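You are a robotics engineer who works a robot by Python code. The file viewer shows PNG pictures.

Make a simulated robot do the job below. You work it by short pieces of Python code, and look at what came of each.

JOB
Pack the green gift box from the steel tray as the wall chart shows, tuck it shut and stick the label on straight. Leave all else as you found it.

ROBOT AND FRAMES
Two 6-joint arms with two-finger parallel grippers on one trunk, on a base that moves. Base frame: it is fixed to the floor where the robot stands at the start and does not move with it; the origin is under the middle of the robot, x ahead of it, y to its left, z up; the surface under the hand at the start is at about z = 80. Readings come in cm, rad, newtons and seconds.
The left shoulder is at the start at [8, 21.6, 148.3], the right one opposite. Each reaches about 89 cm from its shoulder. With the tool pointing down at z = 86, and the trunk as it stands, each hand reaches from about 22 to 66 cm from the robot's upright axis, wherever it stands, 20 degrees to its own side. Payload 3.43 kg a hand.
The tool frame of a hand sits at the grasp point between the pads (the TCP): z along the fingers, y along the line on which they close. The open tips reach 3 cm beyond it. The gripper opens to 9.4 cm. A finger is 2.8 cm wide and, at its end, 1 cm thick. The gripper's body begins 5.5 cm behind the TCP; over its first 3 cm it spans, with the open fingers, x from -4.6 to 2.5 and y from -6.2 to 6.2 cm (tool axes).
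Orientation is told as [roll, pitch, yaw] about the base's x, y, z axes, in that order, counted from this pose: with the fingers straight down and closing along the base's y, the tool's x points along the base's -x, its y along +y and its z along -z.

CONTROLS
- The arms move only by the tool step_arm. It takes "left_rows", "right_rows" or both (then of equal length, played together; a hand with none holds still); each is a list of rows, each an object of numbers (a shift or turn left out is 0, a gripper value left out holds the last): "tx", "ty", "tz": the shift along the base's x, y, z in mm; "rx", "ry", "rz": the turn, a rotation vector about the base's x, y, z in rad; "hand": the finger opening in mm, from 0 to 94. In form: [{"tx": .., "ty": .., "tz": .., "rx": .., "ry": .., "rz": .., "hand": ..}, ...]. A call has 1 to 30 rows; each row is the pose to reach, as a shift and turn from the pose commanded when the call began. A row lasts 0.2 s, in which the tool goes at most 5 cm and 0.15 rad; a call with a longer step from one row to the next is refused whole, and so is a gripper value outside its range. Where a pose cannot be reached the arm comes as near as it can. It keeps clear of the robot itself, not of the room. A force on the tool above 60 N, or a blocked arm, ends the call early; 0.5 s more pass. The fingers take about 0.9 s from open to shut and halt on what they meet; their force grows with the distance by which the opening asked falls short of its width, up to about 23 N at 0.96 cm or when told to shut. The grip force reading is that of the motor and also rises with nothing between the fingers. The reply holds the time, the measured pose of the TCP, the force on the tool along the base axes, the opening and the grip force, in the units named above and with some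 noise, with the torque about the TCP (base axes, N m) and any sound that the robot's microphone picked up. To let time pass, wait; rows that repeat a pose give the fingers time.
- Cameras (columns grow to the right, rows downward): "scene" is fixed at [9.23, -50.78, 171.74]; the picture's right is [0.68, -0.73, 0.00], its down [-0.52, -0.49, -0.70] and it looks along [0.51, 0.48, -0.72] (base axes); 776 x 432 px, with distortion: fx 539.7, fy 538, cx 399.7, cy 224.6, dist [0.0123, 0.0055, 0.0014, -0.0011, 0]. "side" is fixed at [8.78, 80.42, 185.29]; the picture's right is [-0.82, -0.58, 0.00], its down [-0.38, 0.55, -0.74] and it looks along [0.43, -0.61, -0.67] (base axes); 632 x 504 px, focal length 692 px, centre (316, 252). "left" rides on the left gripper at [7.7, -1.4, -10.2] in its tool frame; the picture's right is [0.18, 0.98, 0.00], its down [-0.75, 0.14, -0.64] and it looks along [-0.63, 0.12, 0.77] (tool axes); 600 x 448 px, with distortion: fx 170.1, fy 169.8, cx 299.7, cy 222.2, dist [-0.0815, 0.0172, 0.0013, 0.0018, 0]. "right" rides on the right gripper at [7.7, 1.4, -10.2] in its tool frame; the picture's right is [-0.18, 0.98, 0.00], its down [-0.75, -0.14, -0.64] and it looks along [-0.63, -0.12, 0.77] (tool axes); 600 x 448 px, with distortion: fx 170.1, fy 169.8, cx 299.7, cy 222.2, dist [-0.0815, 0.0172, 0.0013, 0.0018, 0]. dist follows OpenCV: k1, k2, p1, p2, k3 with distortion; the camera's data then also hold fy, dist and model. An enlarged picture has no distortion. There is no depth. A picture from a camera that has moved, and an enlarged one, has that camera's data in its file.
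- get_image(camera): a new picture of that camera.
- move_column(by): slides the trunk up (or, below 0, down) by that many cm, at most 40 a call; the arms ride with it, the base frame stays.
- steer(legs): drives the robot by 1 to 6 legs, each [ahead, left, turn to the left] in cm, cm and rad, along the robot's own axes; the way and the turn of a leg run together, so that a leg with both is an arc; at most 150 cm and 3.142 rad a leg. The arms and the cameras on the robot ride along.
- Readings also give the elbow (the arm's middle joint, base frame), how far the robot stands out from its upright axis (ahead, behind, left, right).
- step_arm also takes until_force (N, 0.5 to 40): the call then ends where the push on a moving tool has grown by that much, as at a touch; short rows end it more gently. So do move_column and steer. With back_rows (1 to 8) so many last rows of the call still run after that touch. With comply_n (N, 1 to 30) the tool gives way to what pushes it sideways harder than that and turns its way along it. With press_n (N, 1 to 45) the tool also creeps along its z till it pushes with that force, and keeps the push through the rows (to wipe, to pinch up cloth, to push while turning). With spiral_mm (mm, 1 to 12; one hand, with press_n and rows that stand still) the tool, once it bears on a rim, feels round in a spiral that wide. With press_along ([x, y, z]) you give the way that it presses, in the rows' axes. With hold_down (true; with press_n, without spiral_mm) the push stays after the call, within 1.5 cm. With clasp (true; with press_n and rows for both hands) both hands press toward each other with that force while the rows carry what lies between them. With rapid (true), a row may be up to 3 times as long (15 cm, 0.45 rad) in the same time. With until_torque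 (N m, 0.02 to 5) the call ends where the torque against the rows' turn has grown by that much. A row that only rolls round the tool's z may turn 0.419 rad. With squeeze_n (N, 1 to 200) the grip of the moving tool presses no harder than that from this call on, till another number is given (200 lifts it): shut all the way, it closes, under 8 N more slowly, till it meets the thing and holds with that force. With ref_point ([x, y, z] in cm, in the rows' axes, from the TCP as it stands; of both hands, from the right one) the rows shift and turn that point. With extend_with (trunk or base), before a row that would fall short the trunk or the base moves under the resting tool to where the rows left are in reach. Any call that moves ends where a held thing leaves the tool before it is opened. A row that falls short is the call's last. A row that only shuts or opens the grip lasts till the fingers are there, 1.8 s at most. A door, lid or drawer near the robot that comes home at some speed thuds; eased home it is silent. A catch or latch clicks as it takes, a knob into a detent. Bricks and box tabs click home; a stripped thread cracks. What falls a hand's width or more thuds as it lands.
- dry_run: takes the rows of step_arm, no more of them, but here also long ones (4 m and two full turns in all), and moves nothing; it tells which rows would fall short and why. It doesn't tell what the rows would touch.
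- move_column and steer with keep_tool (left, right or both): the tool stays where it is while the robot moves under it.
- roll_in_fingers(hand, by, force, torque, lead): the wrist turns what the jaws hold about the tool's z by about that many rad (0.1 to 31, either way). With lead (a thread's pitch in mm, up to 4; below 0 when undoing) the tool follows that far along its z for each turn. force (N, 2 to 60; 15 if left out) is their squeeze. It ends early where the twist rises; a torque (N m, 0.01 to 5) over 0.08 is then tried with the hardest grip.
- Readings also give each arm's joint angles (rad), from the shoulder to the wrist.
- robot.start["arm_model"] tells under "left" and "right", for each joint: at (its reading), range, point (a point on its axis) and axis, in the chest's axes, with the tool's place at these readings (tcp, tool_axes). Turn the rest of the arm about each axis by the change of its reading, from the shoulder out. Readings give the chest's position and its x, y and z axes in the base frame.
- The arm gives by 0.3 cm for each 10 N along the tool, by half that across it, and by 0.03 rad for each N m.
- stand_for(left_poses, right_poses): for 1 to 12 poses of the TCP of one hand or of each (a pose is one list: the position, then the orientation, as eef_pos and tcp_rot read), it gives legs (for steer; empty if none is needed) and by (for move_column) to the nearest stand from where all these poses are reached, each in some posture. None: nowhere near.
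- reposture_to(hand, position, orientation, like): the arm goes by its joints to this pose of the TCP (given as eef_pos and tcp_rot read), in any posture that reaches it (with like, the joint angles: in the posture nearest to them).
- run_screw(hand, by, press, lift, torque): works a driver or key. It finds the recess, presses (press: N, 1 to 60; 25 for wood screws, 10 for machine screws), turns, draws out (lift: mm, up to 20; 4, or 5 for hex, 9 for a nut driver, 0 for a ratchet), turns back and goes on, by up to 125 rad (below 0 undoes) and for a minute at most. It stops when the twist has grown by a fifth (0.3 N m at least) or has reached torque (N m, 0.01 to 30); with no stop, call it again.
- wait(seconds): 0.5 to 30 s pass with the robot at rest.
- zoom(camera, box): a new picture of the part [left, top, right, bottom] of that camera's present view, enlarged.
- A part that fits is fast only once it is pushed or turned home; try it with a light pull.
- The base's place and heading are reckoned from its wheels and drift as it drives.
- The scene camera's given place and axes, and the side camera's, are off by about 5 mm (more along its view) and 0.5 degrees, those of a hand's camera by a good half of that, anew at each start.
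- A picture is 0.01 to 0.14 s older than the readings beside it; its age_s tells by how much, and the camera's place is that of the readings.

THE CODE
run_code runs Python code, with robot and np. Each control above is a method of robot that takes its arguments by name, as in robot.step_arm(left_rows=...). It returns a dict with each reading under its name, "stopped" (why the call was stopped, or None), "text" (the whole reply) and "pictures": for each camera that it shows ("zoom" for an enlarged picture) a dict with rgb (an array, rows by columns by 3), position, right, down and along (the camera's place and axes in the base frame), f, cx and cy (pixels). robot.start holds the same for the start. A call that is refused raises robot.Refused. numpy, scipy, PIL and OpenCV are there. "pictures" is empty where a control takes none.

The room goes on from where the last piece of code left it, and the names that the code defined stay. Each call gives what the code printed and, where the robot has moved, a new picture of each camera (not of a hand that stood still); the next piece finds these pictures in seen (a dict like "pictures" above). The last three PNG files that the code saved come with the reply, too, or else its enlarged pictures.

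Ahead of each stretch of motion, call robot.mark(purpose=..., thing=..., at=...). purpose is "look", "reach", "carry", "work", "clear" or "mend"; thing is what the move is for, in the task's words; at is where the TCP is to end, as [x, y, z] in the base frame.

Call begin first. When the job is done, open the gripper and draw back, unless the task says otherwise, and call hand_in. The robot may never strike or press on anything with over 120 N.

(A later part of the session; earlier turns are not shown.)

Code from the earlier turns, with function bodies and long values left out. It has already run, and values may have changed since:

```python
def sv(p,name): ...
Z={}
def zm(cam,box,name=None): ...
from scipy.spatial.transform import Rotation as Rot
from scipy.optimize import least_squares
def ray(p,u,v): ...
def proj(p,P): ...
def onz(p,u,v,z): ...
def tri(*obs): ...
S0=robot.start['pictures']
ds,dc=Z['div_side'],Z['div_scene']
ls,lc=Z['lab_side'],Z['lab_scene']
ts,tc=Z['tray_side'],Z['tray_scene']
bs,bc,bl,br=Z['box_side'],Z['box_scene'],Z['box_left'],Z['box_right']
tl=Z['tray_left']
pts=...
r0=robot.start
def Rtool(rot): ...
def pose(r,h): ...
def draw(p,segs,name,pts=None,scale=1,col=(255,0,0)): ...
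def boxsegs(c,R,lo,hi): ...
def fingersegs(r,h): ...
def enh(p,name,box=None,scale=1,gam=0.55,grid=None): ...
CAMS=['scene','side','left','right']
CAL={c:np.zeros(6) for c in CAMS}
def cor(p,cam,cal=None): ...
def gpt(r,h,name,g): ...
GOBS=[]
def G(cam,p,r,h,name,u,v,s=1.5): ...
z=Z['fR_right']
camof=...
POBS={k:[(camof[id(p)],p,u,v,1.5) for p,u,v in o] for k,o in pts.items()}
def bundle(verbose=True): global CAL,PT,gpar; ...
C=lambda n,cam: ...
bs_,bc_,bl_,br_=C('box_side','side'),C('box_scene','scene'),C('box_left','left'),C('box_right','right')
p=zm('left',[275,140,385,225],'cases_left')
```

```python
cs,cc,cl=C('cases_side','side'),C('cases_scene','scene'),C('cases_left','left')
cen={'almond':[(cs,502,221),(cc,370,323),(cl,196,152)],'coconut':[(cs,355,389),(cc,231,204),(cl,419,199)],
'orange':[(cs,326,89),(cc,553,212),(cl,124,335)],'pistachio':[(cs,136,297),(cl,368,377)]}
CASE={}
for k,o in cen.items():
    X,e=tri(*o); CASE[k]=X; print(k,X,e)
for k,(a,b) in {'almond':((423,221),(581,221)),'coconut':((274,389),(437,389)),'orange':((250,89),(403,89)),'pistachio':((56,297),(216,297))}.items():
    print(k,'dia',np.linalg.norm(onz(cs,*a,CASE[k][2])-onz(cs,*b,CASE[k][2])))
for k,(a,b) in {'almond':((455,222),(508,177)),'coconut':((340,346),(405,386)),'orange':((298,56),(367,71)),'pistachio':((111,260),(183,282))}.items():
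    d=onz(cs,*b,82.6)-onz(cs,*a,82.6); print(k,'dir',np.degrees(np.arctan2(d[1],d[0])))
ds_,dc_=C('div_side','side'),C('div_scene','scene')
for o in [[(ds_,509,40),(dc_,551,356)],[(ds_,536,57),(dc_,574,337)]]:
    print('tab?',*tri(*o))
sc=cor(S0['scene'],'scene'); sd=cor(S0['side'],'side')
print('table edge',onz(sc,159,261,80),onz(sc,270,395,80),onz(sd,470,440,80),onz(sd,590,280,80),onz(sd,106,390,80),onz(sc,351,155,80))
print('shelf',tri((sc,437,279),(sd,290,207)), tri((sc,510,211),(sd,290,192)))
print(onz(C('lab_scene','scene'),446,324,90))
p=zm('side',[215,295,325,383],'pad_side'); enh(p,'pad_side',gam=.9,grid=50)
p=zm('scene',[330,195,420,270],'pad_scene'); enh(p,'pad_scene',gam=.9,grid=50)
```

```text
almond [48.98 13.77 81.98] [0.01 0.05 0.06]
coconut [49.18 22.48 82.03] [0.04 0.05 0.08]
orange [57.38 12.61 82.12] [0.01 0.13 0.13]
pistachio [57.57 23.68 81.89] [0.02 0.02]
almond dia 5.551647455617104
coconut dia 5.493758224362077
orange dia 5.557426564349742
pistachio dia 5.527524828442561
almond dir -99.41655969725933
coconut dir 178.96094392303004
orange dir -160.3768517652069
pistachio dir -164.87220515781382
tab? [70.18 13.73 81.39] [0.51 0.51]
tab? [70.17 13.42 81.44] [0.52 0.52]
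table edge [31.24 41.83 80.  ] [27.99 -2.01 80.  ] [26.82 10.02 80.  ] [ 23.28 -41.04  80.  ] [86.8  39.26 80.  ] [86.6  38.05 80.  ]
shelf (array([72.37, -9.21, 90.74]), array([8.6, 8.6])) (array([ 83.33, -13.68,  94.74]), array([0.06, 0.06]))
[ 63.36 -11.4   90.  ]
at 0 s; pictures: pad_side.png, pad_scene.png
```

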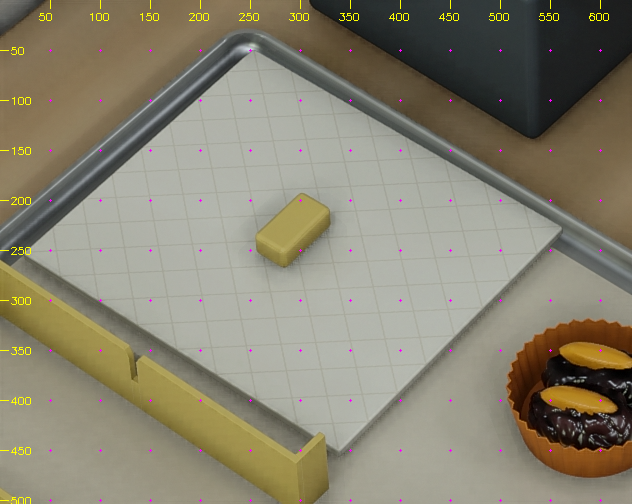

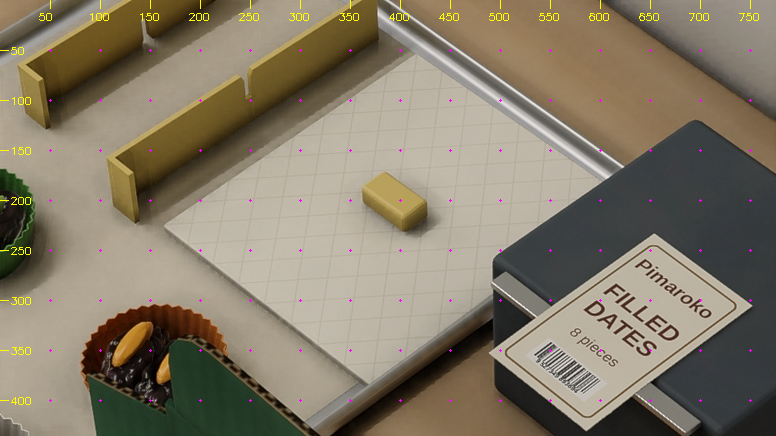

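```python
ps,pc=C('pad_side','side'),C('pad_scene','scene')
for n,o in {'tab top c':[(ps,293,223),(pc,395,194)],'tab y+ x+':[(ps,256,238),(pc,385,171)],'tab y- x-':[(ps,331,210),(pc,404,217)],'tab y+ x-':[(ps,284,254),(pc,362,188)],'tab y- x+':[(ps,302,193),(pc,427,201)],
 'pad nL':[(ps,339,452),(pc,164,226)],'pad nR':[(ps,562,229),(pc,369,384)],'pad fL':[(ps,31,259),(pc,416,53)]}.items(): print(n,*tri(*o))
print('pad fR',onz(ps,251,51,80.5))
AM=robot.start['arm_model']
def fk(h,q,chest=np.array([0,0,148.24]),full=False):
    m=AM[h]; R=np.eye(3); t=np.zeros(3); P=[]
    for i in range(7):
        p=np.array(m['point'][i]); P.append(R@p+t+chest)
        a=np.array(m['axis'][i])
        if np.linalg.norm(a)<0.5: continue
        Ri=Rot.from_rotvec(a/np.linalg.norm(a)*(q[i]-m['at'][i])).as_matrix()
        t=t+R@(p-Ri@p); R=R@Ri
    T=np.array(m['tool_axes']).T
    U,_,Vt=np.linalg.svd(T); T=U@Vt
    out=(R@np.array(m['tcp'])+t+chest,R@T)
    return out+(np.array(P),) if full else out
IDX=[0,1,3,4,5,6]
def ik(h,pos,R,q0=None,cz=148.24):
    m=AM[h]; q0=np.array(m['at'] if q0 is None else q0,float)
    lo=np.array(m['range'])[IDX,0]; hi=np.array(m['range'])[IDX,1]
    def f(x):
        q=np.zeros(7); q[IDX]=x; p,Rr=fk(h,q,np.array([0,0,cz]))
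        return np.concatenate([p-pos,20*Rot.from_matrix(Rr@R.T).as_rotvec()])
    s=least_squares(f,np.clip(q0[IDX],lo+1e-4,hi-1e-4),bounds=(lo,hi))
    q=np.zeros(7); q[IDX]=s.x
    return q,np.linalg.norm(s.fun)
D=np.radians
def Rz(a): return Rot.from_rotvec([0,0,D(a)]).as_matrix()
def Ry(a): return Rot.from_rotvec([0,D(a),0]).as_matrix()
def Rx(a): return Rot.from_rotvec([D(a),0,0]).as_matrix()
R0=np.diag([-1,1,-1.])
# tilt>0: fingers point forward (about the tool's own closing axis), then yaw
def ori(yaw,tilt=0): return Rz(yaw)@Ry(-tilt)@R0
print(ori(0,30)[:,2])
for cz in (148.24,140,135,130,125,120):
    print('cz',cz)
    for n,p,R in [('A',[70,20.6,84.5],ori(-3)),('A t20',[70,20.6,84.5],ori(-3,20)),('B',[70.4,27.5,84.5],ori(-3)),('B t20',[70.4,27.5,84.5],ori(-3,20)),('Aup',[70,20.6,95],ori(-3)),('pad',[70,12.4,83.7],ori(-90)),
       ('boxA',[40,-8.4,84.5],ori(-93)),('boxAup',[40,-8.4,92],ori(-93)),('boxB',[40,-8.4,84.5],ori(-3)),('frontL',[36.7,-4,84],ori(-3,15)),('frontLup',[36.7,-4,92],ori(-3,15)),('wing',[47,2,98],ori(-93))]:
        q,e=ik('left',np.array(p),R,cz=cz); print('  ',n,q,round(e,2))
```

```text
tab top c [70.17 12.32 81.49] [0.02 0.02]
tab y+ x+ [70.83 13.55 81.45] [0.04 0.04]
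tab y- x- [69.45 11.13 81.54] [0.03 0.03]
tab y+ x- [69.56 13.57 81.44] [0.01 0.01]
tab y- x+ [70.74 11.08 81.52] [0.01 0.01]
pad nL [63.3  18.61 80.48] [0. 0.]
pad nR [62.86  6.59 80.61] [0. 0.]
pad fL [77.25 18.14 80.53] [0.14 0.14]
pad fR [77.12  6.09 80.5 ]
[ 0.5   0.   -0.87]
cz 148.24
   A [-0.02  0.83  0.    0.22 -0.   -0.88 -0.04] 5.7
   A t20 [-0.01  0.78  0.    0.22  0.02 -0.6  -0.06] 2.11
   B [ 0.09  0.83  0.    0.22 -0.   -0.87 -0.15] 6.14
   B t20 [ 0.11  0.78  0.    0.22  0.09 -0.6  -0.22] 2.63
   Aup [-0.02  0.98  0.    0.22 -0.   -1.15 -0.04] 1.3
   pad [-0.15  0.82  0.    0.22 -0.   -0.86 -1.42] 6.53
   boxA [-0.75  0.27  0.    1.12  0.   -1.39 -0.87] 0.0
   boxAup [-0.75  0.23  0.    1.41  0.   -1.65 -0.87] 0.0
   boxB [-0.75  0.27  0.    1.12  0.   -1.39  0.7 ] 0.0
   frontL [-0.82 -0.    0.    1.43 -0.19 -1.24  0.82] 0.0
   frontLup [-0.82 -0.03  0.    1.72 -0.18 -1.49  0.77] 0.0
   wing [-0.46  0.23  0.    1.6   0.   -1.83 -1.16] 0.0
cz 140
   A [-0.02  0.94  0.    0.22 -0.   -1.09 -0.04] 2.13
   A t20 [-0.01  0.63  0.    0.76  0.02 -1.05 -0.05] 0.0
   B [ 0.09  0.95  0.    0.22 -0.   -1.08 -0.15] 2.58
   B t20 [ 0.11  0.67  0.    0.69  0.07 -1.02 -0.19] 0.0
   Aup [-0.02  0.88  0.    0.67 -0.   -1.55 -0.04] 0.0
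   pad [-0.15  0.94  0.    0.22 -0.   -1.06 -1.42] 2.89
   boxA [-0.75  0.23  0.    1.44  0.   -1.67 -0.87] 0.0
   boxAup [-0.75  0.25  0.    1.65  0.   -1.9  -0.87] 0.0
   boxB [-0.75  0.23  0.    1.44  0.   -1.67  0.7 ] 0.0
   frontL [-0.82 -0.03  0.    1.72 -0.18 -1.5   0.77] 0.0
   frontLup [-0.82 -0.    0.    1.95 -0.18 -1.75  0.72] 0.0
   wing [-0.46  0.27  0.    1.79  0.   -2.01 -1.16] 1.35
cz 135
   A [-0.02  1.02  0.    0.22 -0.   -1.22 -0.04] 0.38
   A t20 [-0.01  0.59  0.    1.    0.01 -1.24 -0.04] 0.0
   B [ 0.09  1.02  0.    0.22 -0.   -1.21 -0.15] 0.82
   B t20 [ 0.11  0.62  0.    0.95  0.06 -1.22 -0.18] 0.0
   Aup [-0.02  0.87  0.    0.85 -0.   -1.72 -0.04] 0.0
   pad [-0.15  1.01  0.    0.22 -0.   -1.19 -1.42] 1.08
   boxA [-0.75  0.24  0.    1.58  0.   -1.82 -0.87] 0.0
   boxAup [-0.75  0.27  0.    1.76  0.   -2.01 -0.87] 0.73
   boxB [-0.75  0.24  0.    1.58  0.   -1.82  0.7 ] 0.0
   frontL [-0.82 -0.02  0.    1.87 -0.18 -1.66  0.74] 0.0
   frontLup [-0.82  0.04  0.    2.06 -0.19 -1.9   0.69] 0.0
   wing [-0.46  0.26  0.    1.92  0.   -2.01 -1.16] 4.15
cz 130
   A [-0.02  0.89  0.    0.64 -0.   -1.53 -0.04] 0.0
   A t20 [-0.01  0.59  0.    1.16  0.01 -1.4  -0.04] 0.0
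   B [ 0.09  0.94  0.    0.54 -0.   -1.48 -0.15] 0.0
   B t20 [ 0.11  0.61  0.    1.12  0.06 -1.38 -0.17] 0.0
   Aup [-0.02  0.89  0.    0.96 -0.   -1.86 -0.04] 0.0
   pad [-0.15  0.95  0.    0.48 -0.   -1.44 -1.42] 0.0
   boxA [-0.75  0.27  0.    1.7   0.   -1.97 -0.87] 0.0
   boxAup [-0.75  0.27  0.    1.88  0.   -2.01 -0.87] 3.56
   boxB [-0.75  0.27  0.    1.7   0.   -1.97  0.7 ] 0.0
   frontL [-0.82  0.01  0.    1.99 -0.19 -1.81  0.71] 0.0
   frontLup [-0.82  0.08  0.    2.16 -0.21 -2.01  0.66] 0.93
   wing [-0.46  0.26  0.    2.03  0.   -2.01 -1.16] 6.83
cz 125
   A [-0.02  0.87  0.    0.84 -0.   -1.7  -0.04] 0.0
   A t20 [-0.01  0.61  0.    1.28  0.01 -1.54 -0.04] 0.0
   B [ 0.09  0.9   0.    0.77 -0.   -1.67 -0.15] 0.0
   B t20 [ 0.11  0.63  0.    1.24  0.06 -1.53 -0.16] 0.0
   Aup [-0.02  0.93  0.    1.04 -0.   -1.97 -0.04] 0.0
   pad [-0.15  0.9   0.    0.74 -0.   -1.65 -1.42] 0.0
   boxA [-0.75  0.27  0.    1.82  0.   -2.01 -0.87] 2.16
   boxAup [-0.75  0.27  0.    2.    0.   -2.01 -0.87] 6.26
   boxB [-0.75  0.27  0.    1.82  0.   -2.01  0.7 ] 2.16
   frontL [-0.82  0.07  0.    2.1  -0.2  -1.97  0.68] 0.0
   frontLup [-0.83  0.09  0.    2.27 -0.22 -2.01  0.63] 3.53
   wing [-0.46  0.28  0.    2.12  0.   -2.01 -1.16] 9.41
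cz 120
   A [-0.02  0.89  0.    0.96 -0.   -1.84 -0.04] 0.0
   A t20 [-0.01  0.65  0.    1.37  0.01 -1.67 -0.04] 0.0
   B [ 0.09  0.92  0.    0.9  -0.   -1.82 -0.15] 0.0
   B t20 [ 0.11  0.67  0.    1.33  0.06 -1.66 -0.15] 0.0
   Aup [-0.02  1.02  0.    1.   -0.   -2.01 -0.04] 1.52
   pad [-0.15  0.91  0.    0.88 -0.   -1.79 -1.42] 0.0
   boxA [-0.75  0.26  0.    1.94  0.   -2.01 -0.87] 4.92
   boxAup [-0.75  0.28  0.    2.09  0.   -2.01 -0.87] 8.86
   boxB [-0.75  0.27  0.    1.94  0.   -2.01  0.7 ] 4.92
   frontL [-0.83  0.08  0.    2.21 -0.21 -2.01  0.65] 1.98
   frontLup [-0.84  0.11  0.    2.36 -0.25 -2.01  0.6 ] 6.09
   wing [-0.46  0.31  0.    2.2   0.   -2.01 -1.16] 11.92
at 0 s; pictures: none, as the robot has not moved
```

```python
p=zm('left',[335,180,435,280],'fprof'); 
pf=cor(p,'left'); c,R=pose(r0,'left'); w=r0['left_opening']/2
segs=[]
for zz in range(-5,4): segs.append((c+R@[1.4,w,zz],c+R@[1.4,w+2,zz]))
for t in (0,1,1.5,2): segs.append((c+R@[1.4,w+t,-5],c+R@[1.4,w+t,3]))
pf2=dict(pf); pf2['rgb']=(255*(pf['rgb']/255.)**.5).astype(np.uint8)
draw(pf2,segs,'fprof',scale=2)
p=zm('left',[150,160,260,270],'fprof2'); pf=cor(p,'left'); pf['rgb']=(255*(pf['rgb']/255.)**.5).astype(np.uint8)
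segs=[]
for zz in range(-5,4): segs.append((c+R@[1.4,-w,zz],c+R@[1.4,-w-2,zz]))
for t in (0,1,1.5,2): segs.append((c+R@[1.4,-w-t,-5],c+R@[1.4,-w-t,3]))
draw(pf,segs,'fprof2',scale=2)
```

```text
at 0 s; pictures: fprof.png, fprof2.png
```

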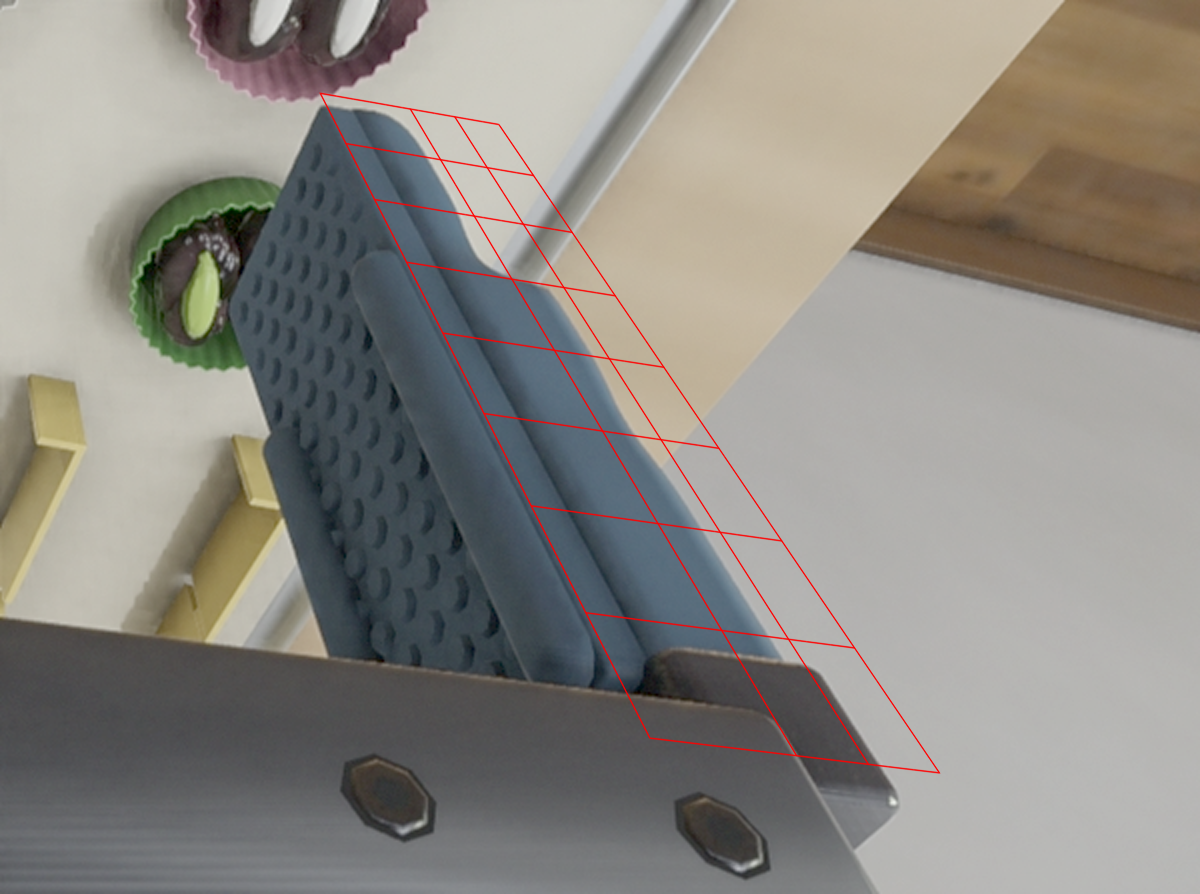

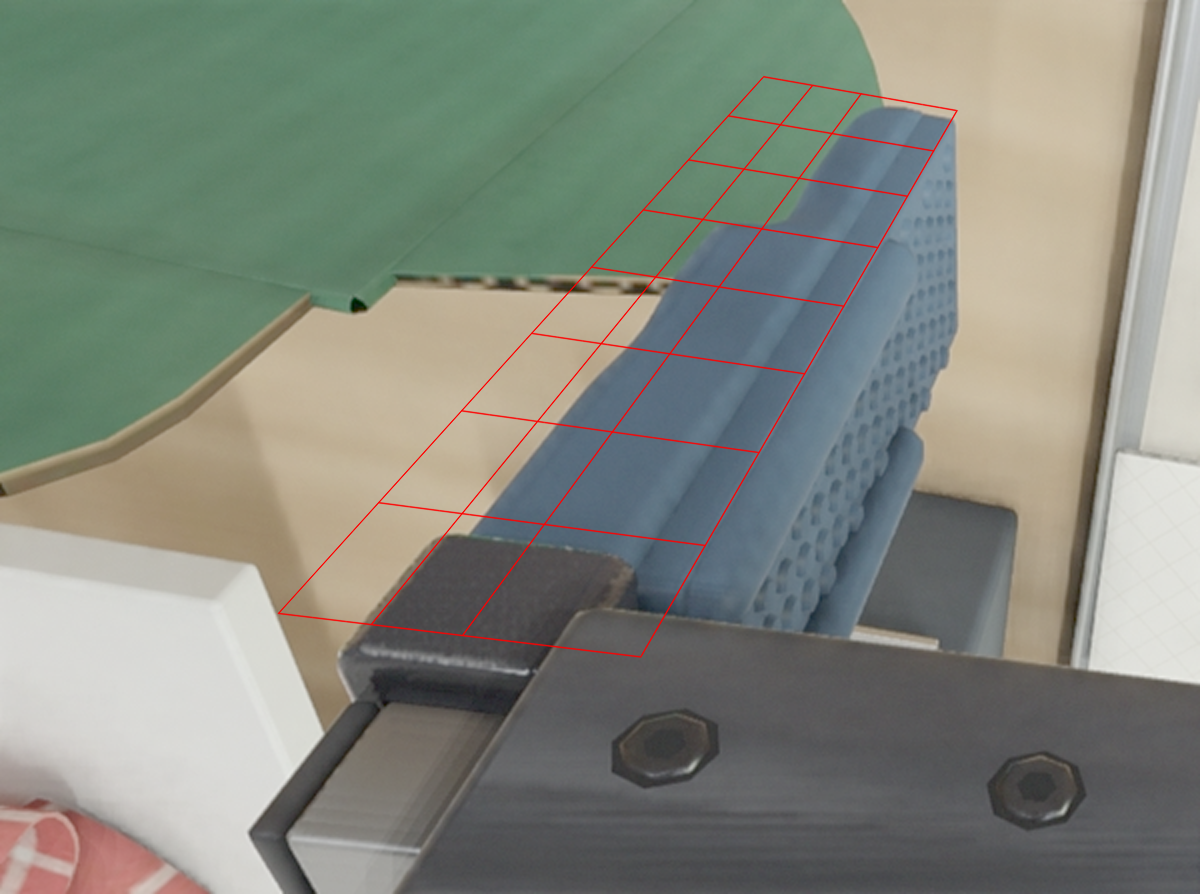

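```python
from scipy.ndimage import uniform_filter1d
last=r0
CMD={'left':[np.array([44.72,10.97,102.38]),R0.copy()],'right':[np.array([46.16,-38.49,100.88]),R0.copy()]}
HAND={'left':94.,'right':94.}
CZ=148.24
def W(p,R=None,hand=None,v=4.0,w=0.13,n=0): return dict(p=np.array(p,float),R=R,hand=hand,v=v,w=w,n=n)
def plan(h,wps,smooth=2.0,start=None):
    p0,Ra=CMD[h] if start is None else start[:2]; hd=HAND[h] if start is None else start[2]
    T=[0.];X=[np.concatenate([p0,np.zeros(3),[hd]])]; pp,Rp=p0,Ra; tt=0
    for w in wps:
        Rn=Rp if w['R'] is None else w['R']; hn=hd if w['hand'] is None else w['hand']
        rv=Rot.from_matrix(Rn@Rp.T).as_rotvec()
        L=max(np.linalg.norm(w['p']-pp)/w['v'],np.linalg.norm(rv)/w['w'],w['n'],1e-3)
        for s in np.linspace(0,1,11)[1:]:
            Rs=Rot.from_rotvec(rv*s).as_matrix()@Rp
            T.append(tt+L*s); X.append(np.concatenate([pp+(w['p']-pp)*s,Rot.from_matrix(Rs@Ra.T).as_rotvec(),[hd+(hn-hd)*s]]))
        tt+=L; pp,Rp,hd=w['p'],Rn,hn
    T=np.array(T);X=np.array(X); N=int(np.ceil(tt+smooth-1e-6))
    t=np.linspace(-smooth/2,tt+smooth/2,N+1)[1:]
    out=[]
    for ti in t:
        ss=np.linspace(ti-smooth/2,ti+smooth/2,21)
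        x=np.array([np.interp(ss,T,X[:,k]).mean() for k in range(7)])
        out.append((x[:3],Rot.from_rotvec(x[3:6]).as_matrix()@Ra,x[6]))
    return out
def rows_of(h,traj,base=None):
    p0,Ra=CMD[h] if base is None else base; rows=[]
    for p,R,hd in traj:
        d=(p-p0)*10; rv=Rot.from_matrix(R@Ra.T).as_rotvec()
        rows.append(dict(tx=float(d[0]),ty=float(d[1]),tz=float(d[2]),rx=float(rv[0]),ry=float(rv[1]),rz=float(rv[2]),hand=float(np.clip(hd,0,94))))
    return rows
def eul(R): return np.degrees(Rot.from_matrix(R@R0.T).as_euler('xyz'))
def report(r,hs):
    for h in hs:
        p,R=pose(r,h)
        print(h,'pos',p,'rpy',eul(R),'err',p-CMD[h][0],np.degrees(Rot.from_matrix(R@CMD[h][1].T).as_rotvec()),'open',r[h+'_opening'],'grip',r[h+'_grasp_force'],'F',r[h+'_contact_force'],'q',np.array(r[h+'_joint angles']))
    print('t',r['time_s'],'chest',r['chest position'],'stopped',r['stopped'],[l for l in r['text'].split('\n') if any(s in l.lower() for s in('sound','heard','click','thud','short','microph'))])
def go(left=None,right=None,quiet=False,**kw):
    global last,CZ
    tr={h:list(t) for h,t in(('left',left),('right',right)) if t is not None}
    n=max(len(t) for t in tr.values())
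    for t in tr.values(): t+= [t[-1]]*(n-len(t))
    k=int(np.ceil(n/30)); m=int(np.ceil(n/k))
    for i in range(0,n,m):
        r=robot.step_arm(**{h+'_rows':rows_of(h,t[i:i+m]) for h,t in tr.items()},**kw)
        last=r; CZ=r['chest position'][2]
        for h,t in tr.items():
            e=t[i:i+m][-1]
            if r['stopped']: CMD[h]=list(pose(r,h))
            else: CMD[h]=[e[0].copy(),e[1].copy()]
            HAND[h]=e[2]
        if r['stopped']: break
    if not quiet: report(r,tr)
    return r
def grip(h,hand,n=1,**kw):
    return go(**{h:[(CMD[h][0],CMD[h][1],hand)]*n},**kw)
def column(by,**kw):
    global last,CZ
    z0=CZ; r=robot.move_column(by=by,**kw); last=r; CZ=r['chest position'][2]
    for h in CMD:
        if kw.get('keep_tool') not in (h,'both'): CMD[h][0]=CMD[h][0]+[0,0,CZ-z0]
    report(r,['left','right']); return r
def gridpts(lo,hi,st=0.7):
    ax=[np.linspace(a,b,max(2,int(np.ceil((b-a)/st))+1)) for a,b in zip(lo,hi)]
    Gd=np.stack(np.meshgrid(*ax,indexing='ij'),-1).reshape(-1,3)
    m=np.zeros(len(Gd),bool)
    for k in range(3): m|=(Gd[:,k]==lo[k])|(Gd[:,k]==hi[k])
    return Gd[m]
def gripper_pts(h,hand):
    w=max(hand/20,0.1); s=-1 if h=='left' else 1; P={}
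    f=np.vstack([gridpts([-1.4,w,0],[1.4,w+1,3],.4),gridpts([-1.4,w,-4],[1.4,w+1.45,0]),gridpts([-1.5,w,-5.5],[1.5,w+1.75,-4])])
    P['fing']=np.vstack([f,f*[1,-1,1]])
    yb=max(5.3,w+1.5)
    a=np.linspace(0,2*np.pi,20,endpoint=False)
    wr=np.array([[r*np.cos(t),r*np.sin(t),z] for z,r in[(-12,4),(-14,4),(-16,4),(-18,4.5),(-20.5,5),(-23,4.5)] for t in a])
    P['body']=np.vstack([gridpts([-2.6,-yb,-11.5],[2.6,yb,-5.5]),gridpts([-4.6,-3.5,-12],[-2.6,3.5,-5.5]),wr])
    P['cam']=np.vstack([gridpts([6.5,s*1.4-2,-13.5],[10.5,s*1.4+2,-9.2]),gridpts([3,s*1.4-1,-15],[7,s*1.4+1,-12])])
    return P
BY=-3.4; BC=np.array([39.78,-8.3,80.]); RB=Rz(BY)
def bx(u,v,z): return BC+RB@np.array([u,v,0.])+[0,0,z-80]
def tobx(P): 
    q=(np.array(P)-BC)@RB; q[...,2]+=80; return q
def OB(c,R,lo,hi): return (np.array(c,float),R,np.array(lo,float),np.array(hi,float))
def set_obs():
    global OBS
    c=BC*[1,1,0]
    OBS={'lid':OB(c,RB,[6.9,-7.9,80],[7.3,7.9,103.4]),'wings':OB(c,RB,[6.9,-11.9,85],[7.3,11.9,98.5]),
     'wallL':OB(c,RB,[-7.2,8.1,80],[7.2,8.9,85.1]),'wallR':OB(c,RB,[-7.2,-8.9,80],[7.2,-8.1,85.1]),'wallF':OB(c,RB,[-7.2,-8.9,80],[-6.85,8.9,85.1]),
     'disp':OB([0,0,0],Rz(-3.5),[65.7,-3.8,80],[77.5,7.3,87.5]),'shelf':OB([0,0,0],np.eye(3),[60,-70,80],[87,-11,93]),'table':OB([0,0,0],np.eye(3),[24,-100,70],[88,42,80.15])}
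set_obs()
def sdist(P,ob):
    c,R,lo,hi=ob; q=(P-c)@R; d=np.maximum(lo-q,q-hi)
    return (np.linalg.norm(np.maximum(d,0),axis=1)+np.minimum(d.max(1),0)).min()
def check(h,traj,held=None,thr=2.0,q0=None,doik=True):
    best={}; q=np.array(last[h+'_joint angles']) if q0 is None else q0; worst=0; mq=0
    for i,(p,R,hd) in enumerate(traj):
        P=gripper_pts(h,hd)
        if held is not None: P['held']=held
        for k,v in P.items():
            X=p+v@R.T
            for o,ob in OBS.items():
                d=sdist(X,ob)
                if d<best.get((k,o),(thr,))[0]: best[(k,o)]=(round(d,2),i)
        if doik:
            qn,e=ik(h,p,R,q,CZ); worst=max(worst,e); mq=max(mq,np.abs(qn-q).max()); q=qn
            if e>0.05: print('  ik short row',i,round(e,2),q)
    print(len(traj),'rows; close:',best,'ik',round(worst,2),'maxdq',round(mq,2),q)
    return q
def tcp_for(tip,R,back=3.0): return np.array(tip,float)-back*R[:,2]
g=robot.get_image(camera='left'); print(g.keys())
RA=ori(-2,20); tipA=np.array([70.02,20.65,81.45]); pA=tcp_for(tipA,RA); print(pA)
CZ=139.2
st=(CMD['left'][0]-[0,0,9],R0,94)
tr=plan('left',[W([56,18,93],ori(-2,14),50),W(pA+[-1,0,5],RA,30)],start=st); check('left',tr)
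CZ=148.24
```

```text
dict_keys(['stopped', 'text', 'taken', 'pictures'])
[68.99 20.69 84.27]
9 rows; close: {} ik 0.0 maxdq 0.16 [-0.01  0.51  0.    1.14  0.01 -1.31 -0.02]
at 0 s; pictures: none, as the robot has not moved
```

```python
robot.mark(purpose='reach',thing='divider with the slot up',at=list(map(float,pA)))
r=column(-9)
tr=plan('left',[W([56,18,93],ori(-2,14),50),W(pA+[-1,0,5],RA,30)])
r=go(left=tr); rA0=r
print(r['text'])
```

```text
left pos [44.83 10.9  93.44] rpy [-0.11 -0.11  0.06] err [ 0.11 -0.07  0.01] [-0.11 -0.11  0.06] open 9.41 grip 0.0 F [0.4, -1.0, -0.8] q [-0.28  0.12  0.    1.9   0.   -2.01  0.28]
right pos [ 46.18 -38.59  91.96] rpy [-0.11 -0.06  0.06] err [ 0.02 -0.1   0.03] [-0.11 -0.06  0.06] open 9.4 grip 0.1 F [0.8, -0.1, 0.6] q [ 0.42  0.2   0.    1.74  0.   -1.94 -0.42]
t 1.7 chest [0.14, -0.03, 139.29] stopped None []
left pos [67.74 20.7  89.1 ] rpy [ -0.23 -20.4   -1.89] err [-0.25  0.01 -0.17] [-0.23 -0.39  0.03] open 3.46 grip 0.0 F [-0.4, 0.6, -0.5] q [-0.01  0.5   0.    1.15  0.01 -1.3  -0.02]
t 4.4 chest [0.16, -0.02, 139.28] stopped None []
time_s: 4.4
left_eef_pos: [67.74, 20.7, 89.1]
left_tcp_rot: [-0.004, -0.356, -0.033]
left_contact_force: [-0.4, 0.6, -0.5]
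left_torque: [-0.01, 0.0, 0.01]
left_opening: 3.46
left_grasp_force: 0.0
left_joint angles: [-0.01, 0.504, 0.0, 1.154, 0.01, -1.302, -0.023]
left_elbow: [28.91, 21.25, 109.24]
right_eef_pos: [46.19, -38.57, 91.87]
right_tcp_rot: [-0.002, -0.001, 0.001]
right_contact_force: [-0.1, 0.0, 0.7]
right_torque: [0.0, 0.0, 0.02]
right_opening: 9.4
right_grasp_force: 0.0
right_joint angles: [0.419, 0.199, 0.0, 1.737, 0.0, -1.936, -0.419]
right_elbow: [17.76, -25.93, 104.78]
left joints allow a turn about the tool's z of: [2.967, -2.967]
trunk travel left (down, up): [-72.4, 11.6]
robot x, y, heading: [-0.3, -0.34, 0.004]
stands out: [70.3, 33.2, 30.4, 44.7]
chest position: [0.16, -0.02, 139.28]
chest axes: [[1.0, 0.0, -0.0003], [0.0, 1.0, 0.0], [0.0003, 0.0, 1.0]]
at 4 s; pictures: scene, right, left, side
```

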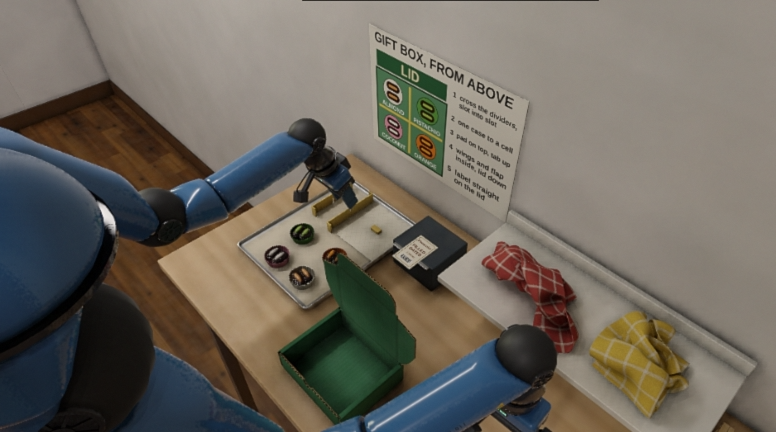

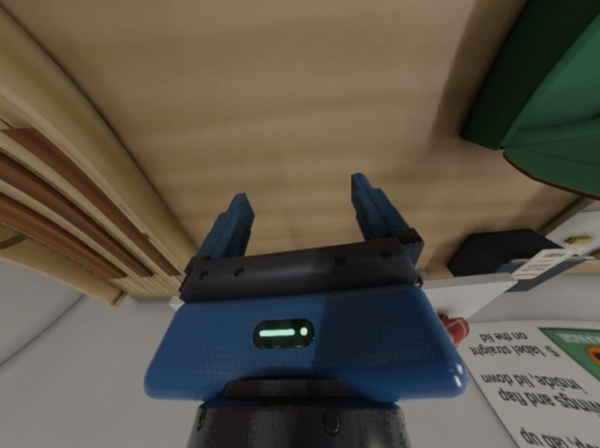

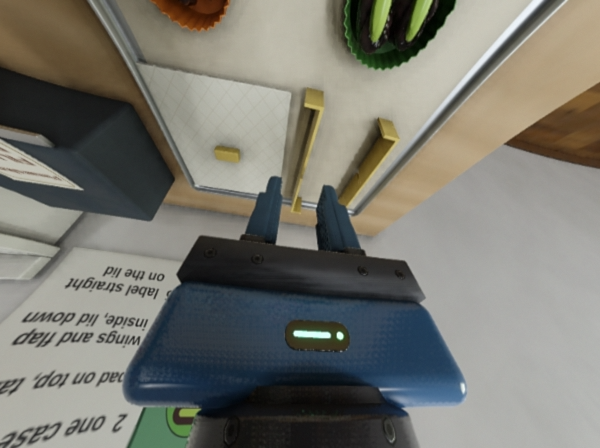

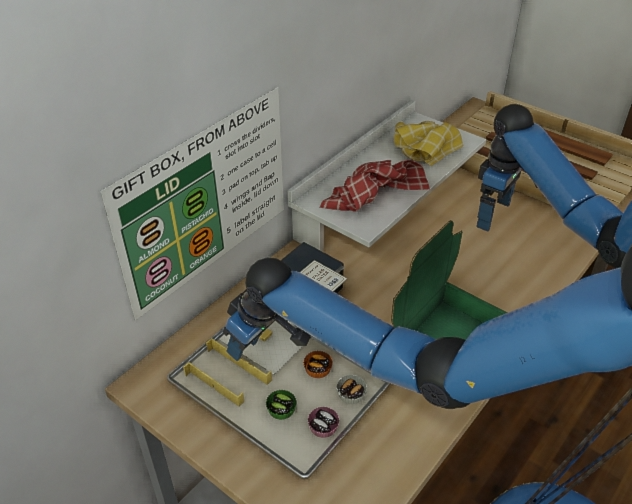

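```python
def divsegs(c,yaw,L,z0=80.17,H=2.8,t=0.25,ft=1.3):
    R=Rz(yaw); c=np.array([c[0],c[1],0.])
    return boxsegs(c,R,[-L/2,-t/2,z0],[L/2,t/2,z0+H])+boxsegs(c,R,[L/2-t,t/2,z0],[L/2,ft,z0+H])+boxsegs(c,R,[-L/2,-ft,z0],[-L/2+t,-t/2,z0+H])
p=zm('left',[200,70,420,234],'A1'); q=cor(p,'left')
draw(q,divsegs([70.02,20.65],-2,14.3)+divsegs([70.41,27.47],-2.3,12.7),'A1',scale=2)
p=zm('scene',[265,300,425,432],'box2'); enh(p,'box2',gam=.6,scale=2,grid=50)
p=zm('side',[380,210,520,345],'box2s'); enh(p,'box2s',gam=.6,scale=1,grid=50)
```

```text
at 4 s; pictures: A1.png, box2.png, box2s.png
```

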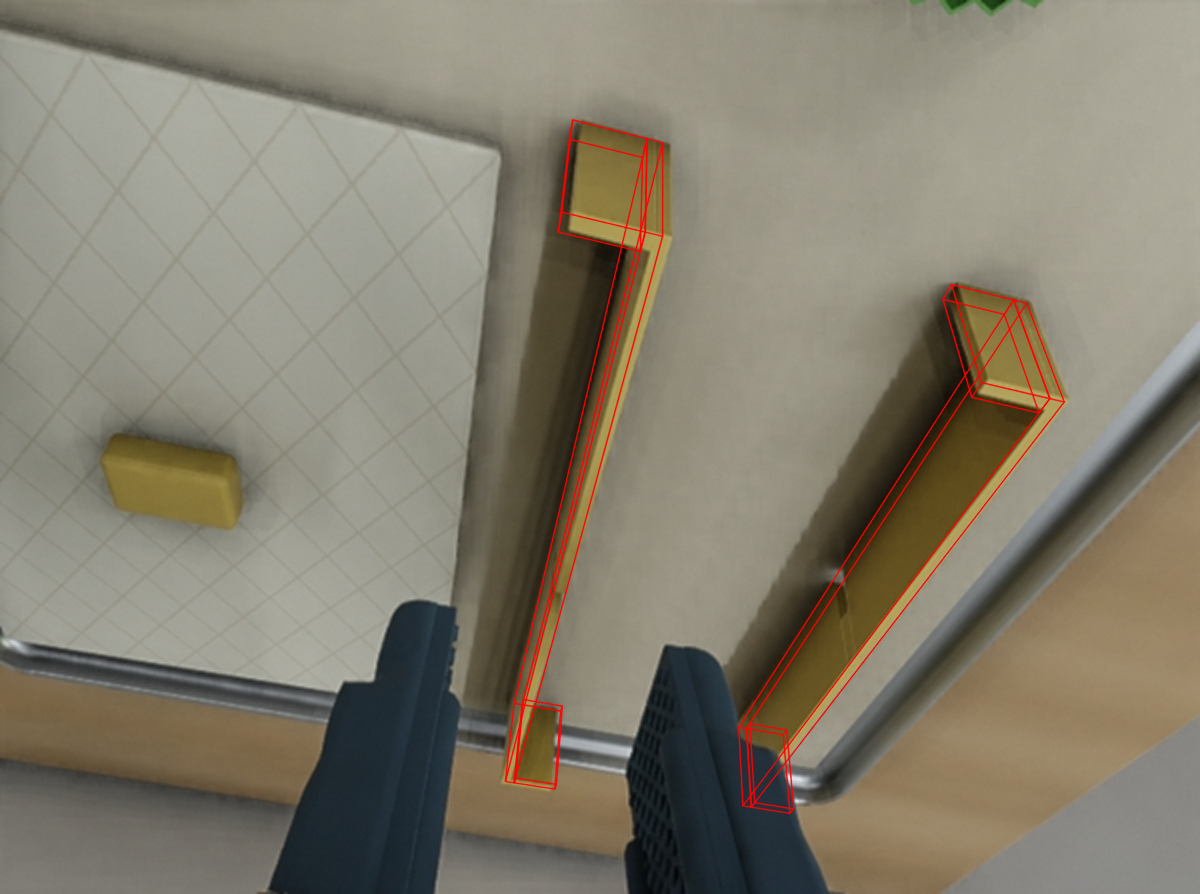

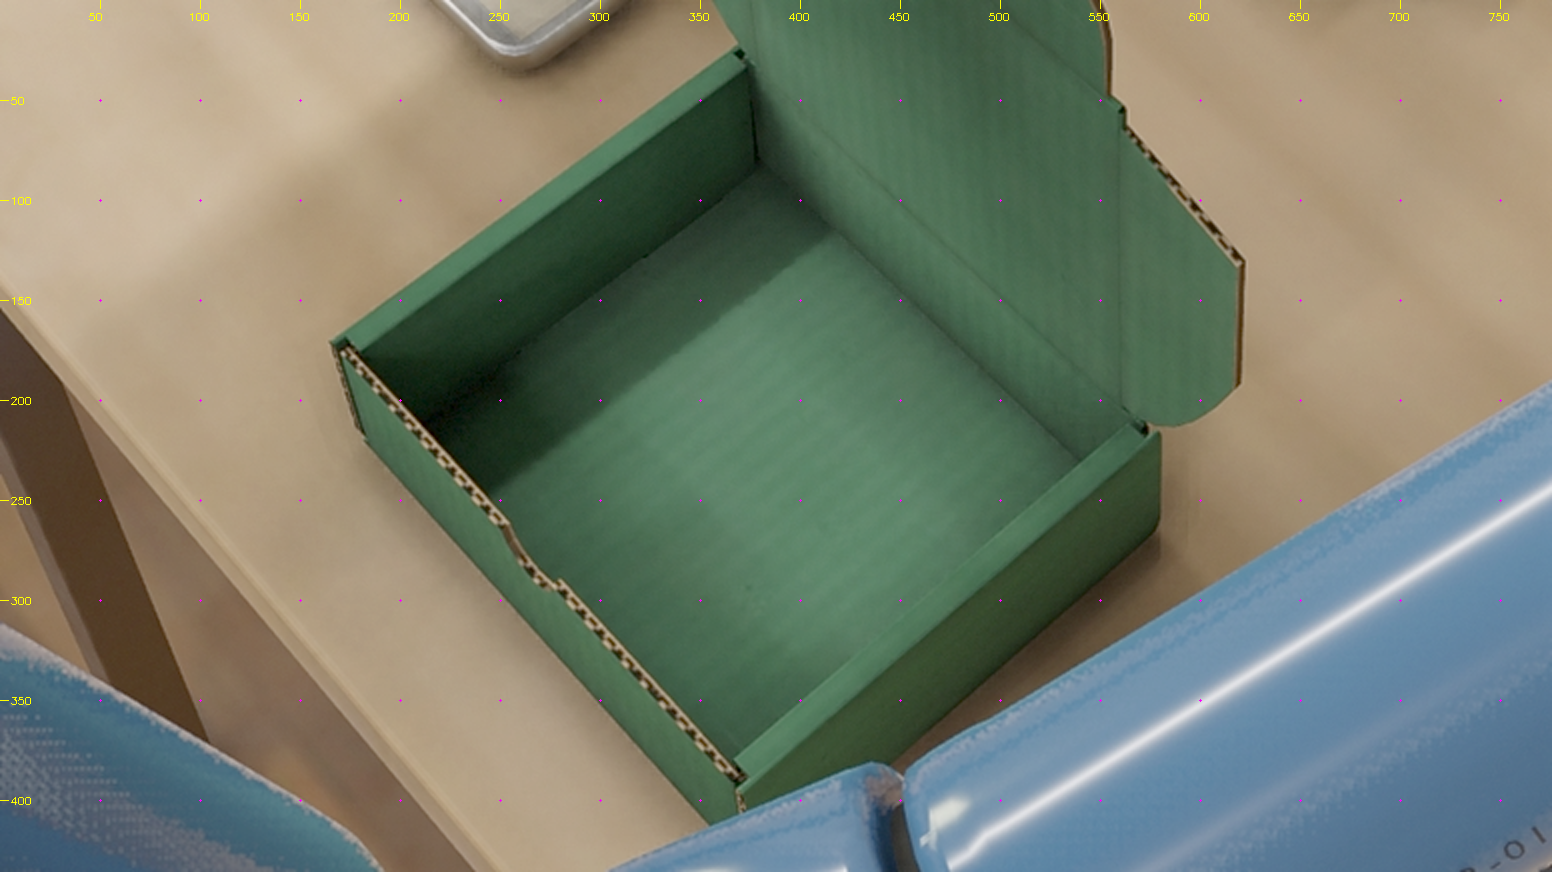

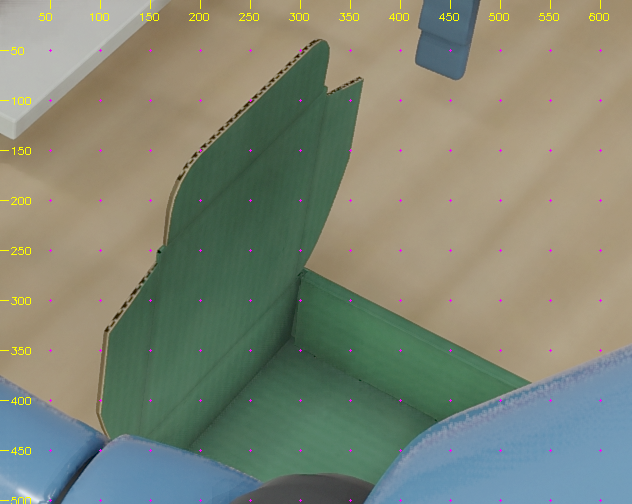

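```python
b2=C('box2','scene'); b2s=C('box2s','side')
for n,uv in dict(FLo=(331,342),FRo=(746,796),BRo=(1160,434),BLo=(737,47),FLi=(356,347),FRi=(733,762),BRi=(1129,424),BLi=(747,65),Fw1=(400,405),Fw2=(700,738)).items():
    P=onz(b2,uv[0]/2,uv[1]/2,85.08); print(n,P,tobx(P))
for n,uv in dict(flBL=(760,163),flB=(1075,455),flL=(560,320)).items():
    P=onz(b2,uv[0]/2,uv[1]/2,80.3); print(n,P,tobx(P))
P=onz(b2,365/2,441/2,80.);print('FL bottom',tobx(P))
def onplane(p,u,v,P0,n):
    o,d=ray(p,u,v); return o+d*((P0-o)@n)/(d@n)
for uv in [(1122,108),(1126,128),(1240,265),(1237,384),(1200,417),(1175,427),(1150,424),(1122,400),(1107,96),(1105,30),(900,205)]:
    print(uv,tobx(onplane(b2,uv[0]/2,uv[1]/2,bx(6.95,0,80),RB[:,0])))
print(tobx(tri((b2,1240/2,263/2),(b2s,362,78))[0]),tobx(tri((b2,1122/2,108/2),(b2s,327,88))[0]))
for uv in [(108,333),(100,412),(160,263),(162,250),(180,180),(205,150),(315,42),(328,50)]:
    print(uv,tobx(onplane(b2s,*uv,bx(7.05,0,80),RB[:,0])))
```

```text
FLo [33.12  1.03 85.08] [-7.2   8.92 85.08]
FRo [ 32.01 -16.91  85.08] [-7.25 -9.06 85.08]
BRo [ 46.52 -17.72  85.08] [ 7.29 -9.01 85.08]
BLo [47.5   0.09 85.08] [ 7.21  8.83 85.08]
FLi [33.49  0.4  85.08] [-6.8   8.31 85.08]
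FRi [ 32.39 -16.02  85.08] [-6.92 -8.14 85.08]
BRi [ 46.18 -16.9   85.08] [ 6.9  -8.2  85.08]
BLi [47.26 -0.61 85.08] [ 7.01  8.12 85.08]
Fw1 [33.16 -1.9  85.08] [-6.99  5.99 85.08]
Fw2 [ 32.26 -14.94  85.08] [-7.12 -7.07 85.08]
flBL [47.14 -0.77 80.3 ] [ 6.9   7.96 80.3 ]
flB [ 46.45 -14.56  80.3 ] [ 7.03 -5.85 80.3 ]
flL [39.43 -0.45 80.3 ] [-0.81  7.82 80.3 ]
FL bottom [-7.17  8.7  80.  ]
(1122, 108) [ 6.95 -7.91 99.47]
(1126, 128) [ 6.95 -8.05 98.78]
(1240, 265) [  6.95 -12.03  97.18]
(1237, 384) [  6.95 -12.08  91.78]
(1200, 417) [  6.95 -10.82  88.61]
(1175, 427) [ 6.95 -9.91 86.98]
(1150, 424) [ 6.95 -8.96 85.95]
(1122, 400) [ 6.95 -7.88 85.86]
(1107, 96) [ 6.95 -7.39 99.43]
(1105, 30) [  6.95  -7.33 102.08]
(900, 205) [ 6.95  1.23 85.31]
[  7.05 -11.91  97.01] [ 7.06 -7.75 99.13]
(108, 333) [ 7.05 11.86 97.01]
(100, 412) [ 7.05 11.86 91.48]
(160, 263) [ 7.05  7.59 98.36]
(162, 250) [ 7.05  7.55 99.19]
(180, 180) [  7.05   6.6  103.05]
(205, 150) [  7.05   4.51 103.46]
(315, 42) [  7.05  -5.56 103.56]
(328, 50) [  7.05  -7.21 101.97]
at 4 s; pictures: none, as the robot has not moved
```

```python
pA=tcp_for([70.02,20.68,81.45],RA)
r=go(left=plan('left',[W(pA+[0.15,0,0.1],RA,20,v=2.0)]))
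r=grip('left',0,squeeze_n=12); rA1=r
p=zm('left',[200,0,420,280],'A2'); q=cor(p,'left')
draw(q,divsegs([70.02,20.68],-2,14.3),'A2',scale=2)
p=zm('side',[185,300,305,396],'A2s'); q=cor(p,'side')
draw(q,divsegs([70.02,20.68],-2,14.3)+fingersegs(r,'left'),'A2s',scale=2)
```

```text
left pos [68.87 20.7  84.33] rpy [ -0.23 -20.05  -1.89] err [-0.27 -0.02 -0.04] [-0.22 -0.05  0.03] open 2.04 grip 0.0 F [0.1, -0.2, -0.1] q [-0.01  0.58  0.    0.88  0.01 -1.11 -0.03]
t 5.6 chest [0.15, -0.03, 139.28] stopped None []
left pos [68.88 20.71 84.3 ] rpy [ -0.11 -20.05  -1.89] err [-0.26 -0.01 -0.07] [-0.11 -0.05  0.07] open 0.21 grip 11.7 F [-0.7, 1.3, 0.8] q [-0.01  0.58  0.    0.88  0.01 -1.1  -0.03]
t 7.8 chest [0.16, -0.03, 139.28] stopped None []
at 8 s; pictures: scene, left, side, A2.png, A2s.png
```

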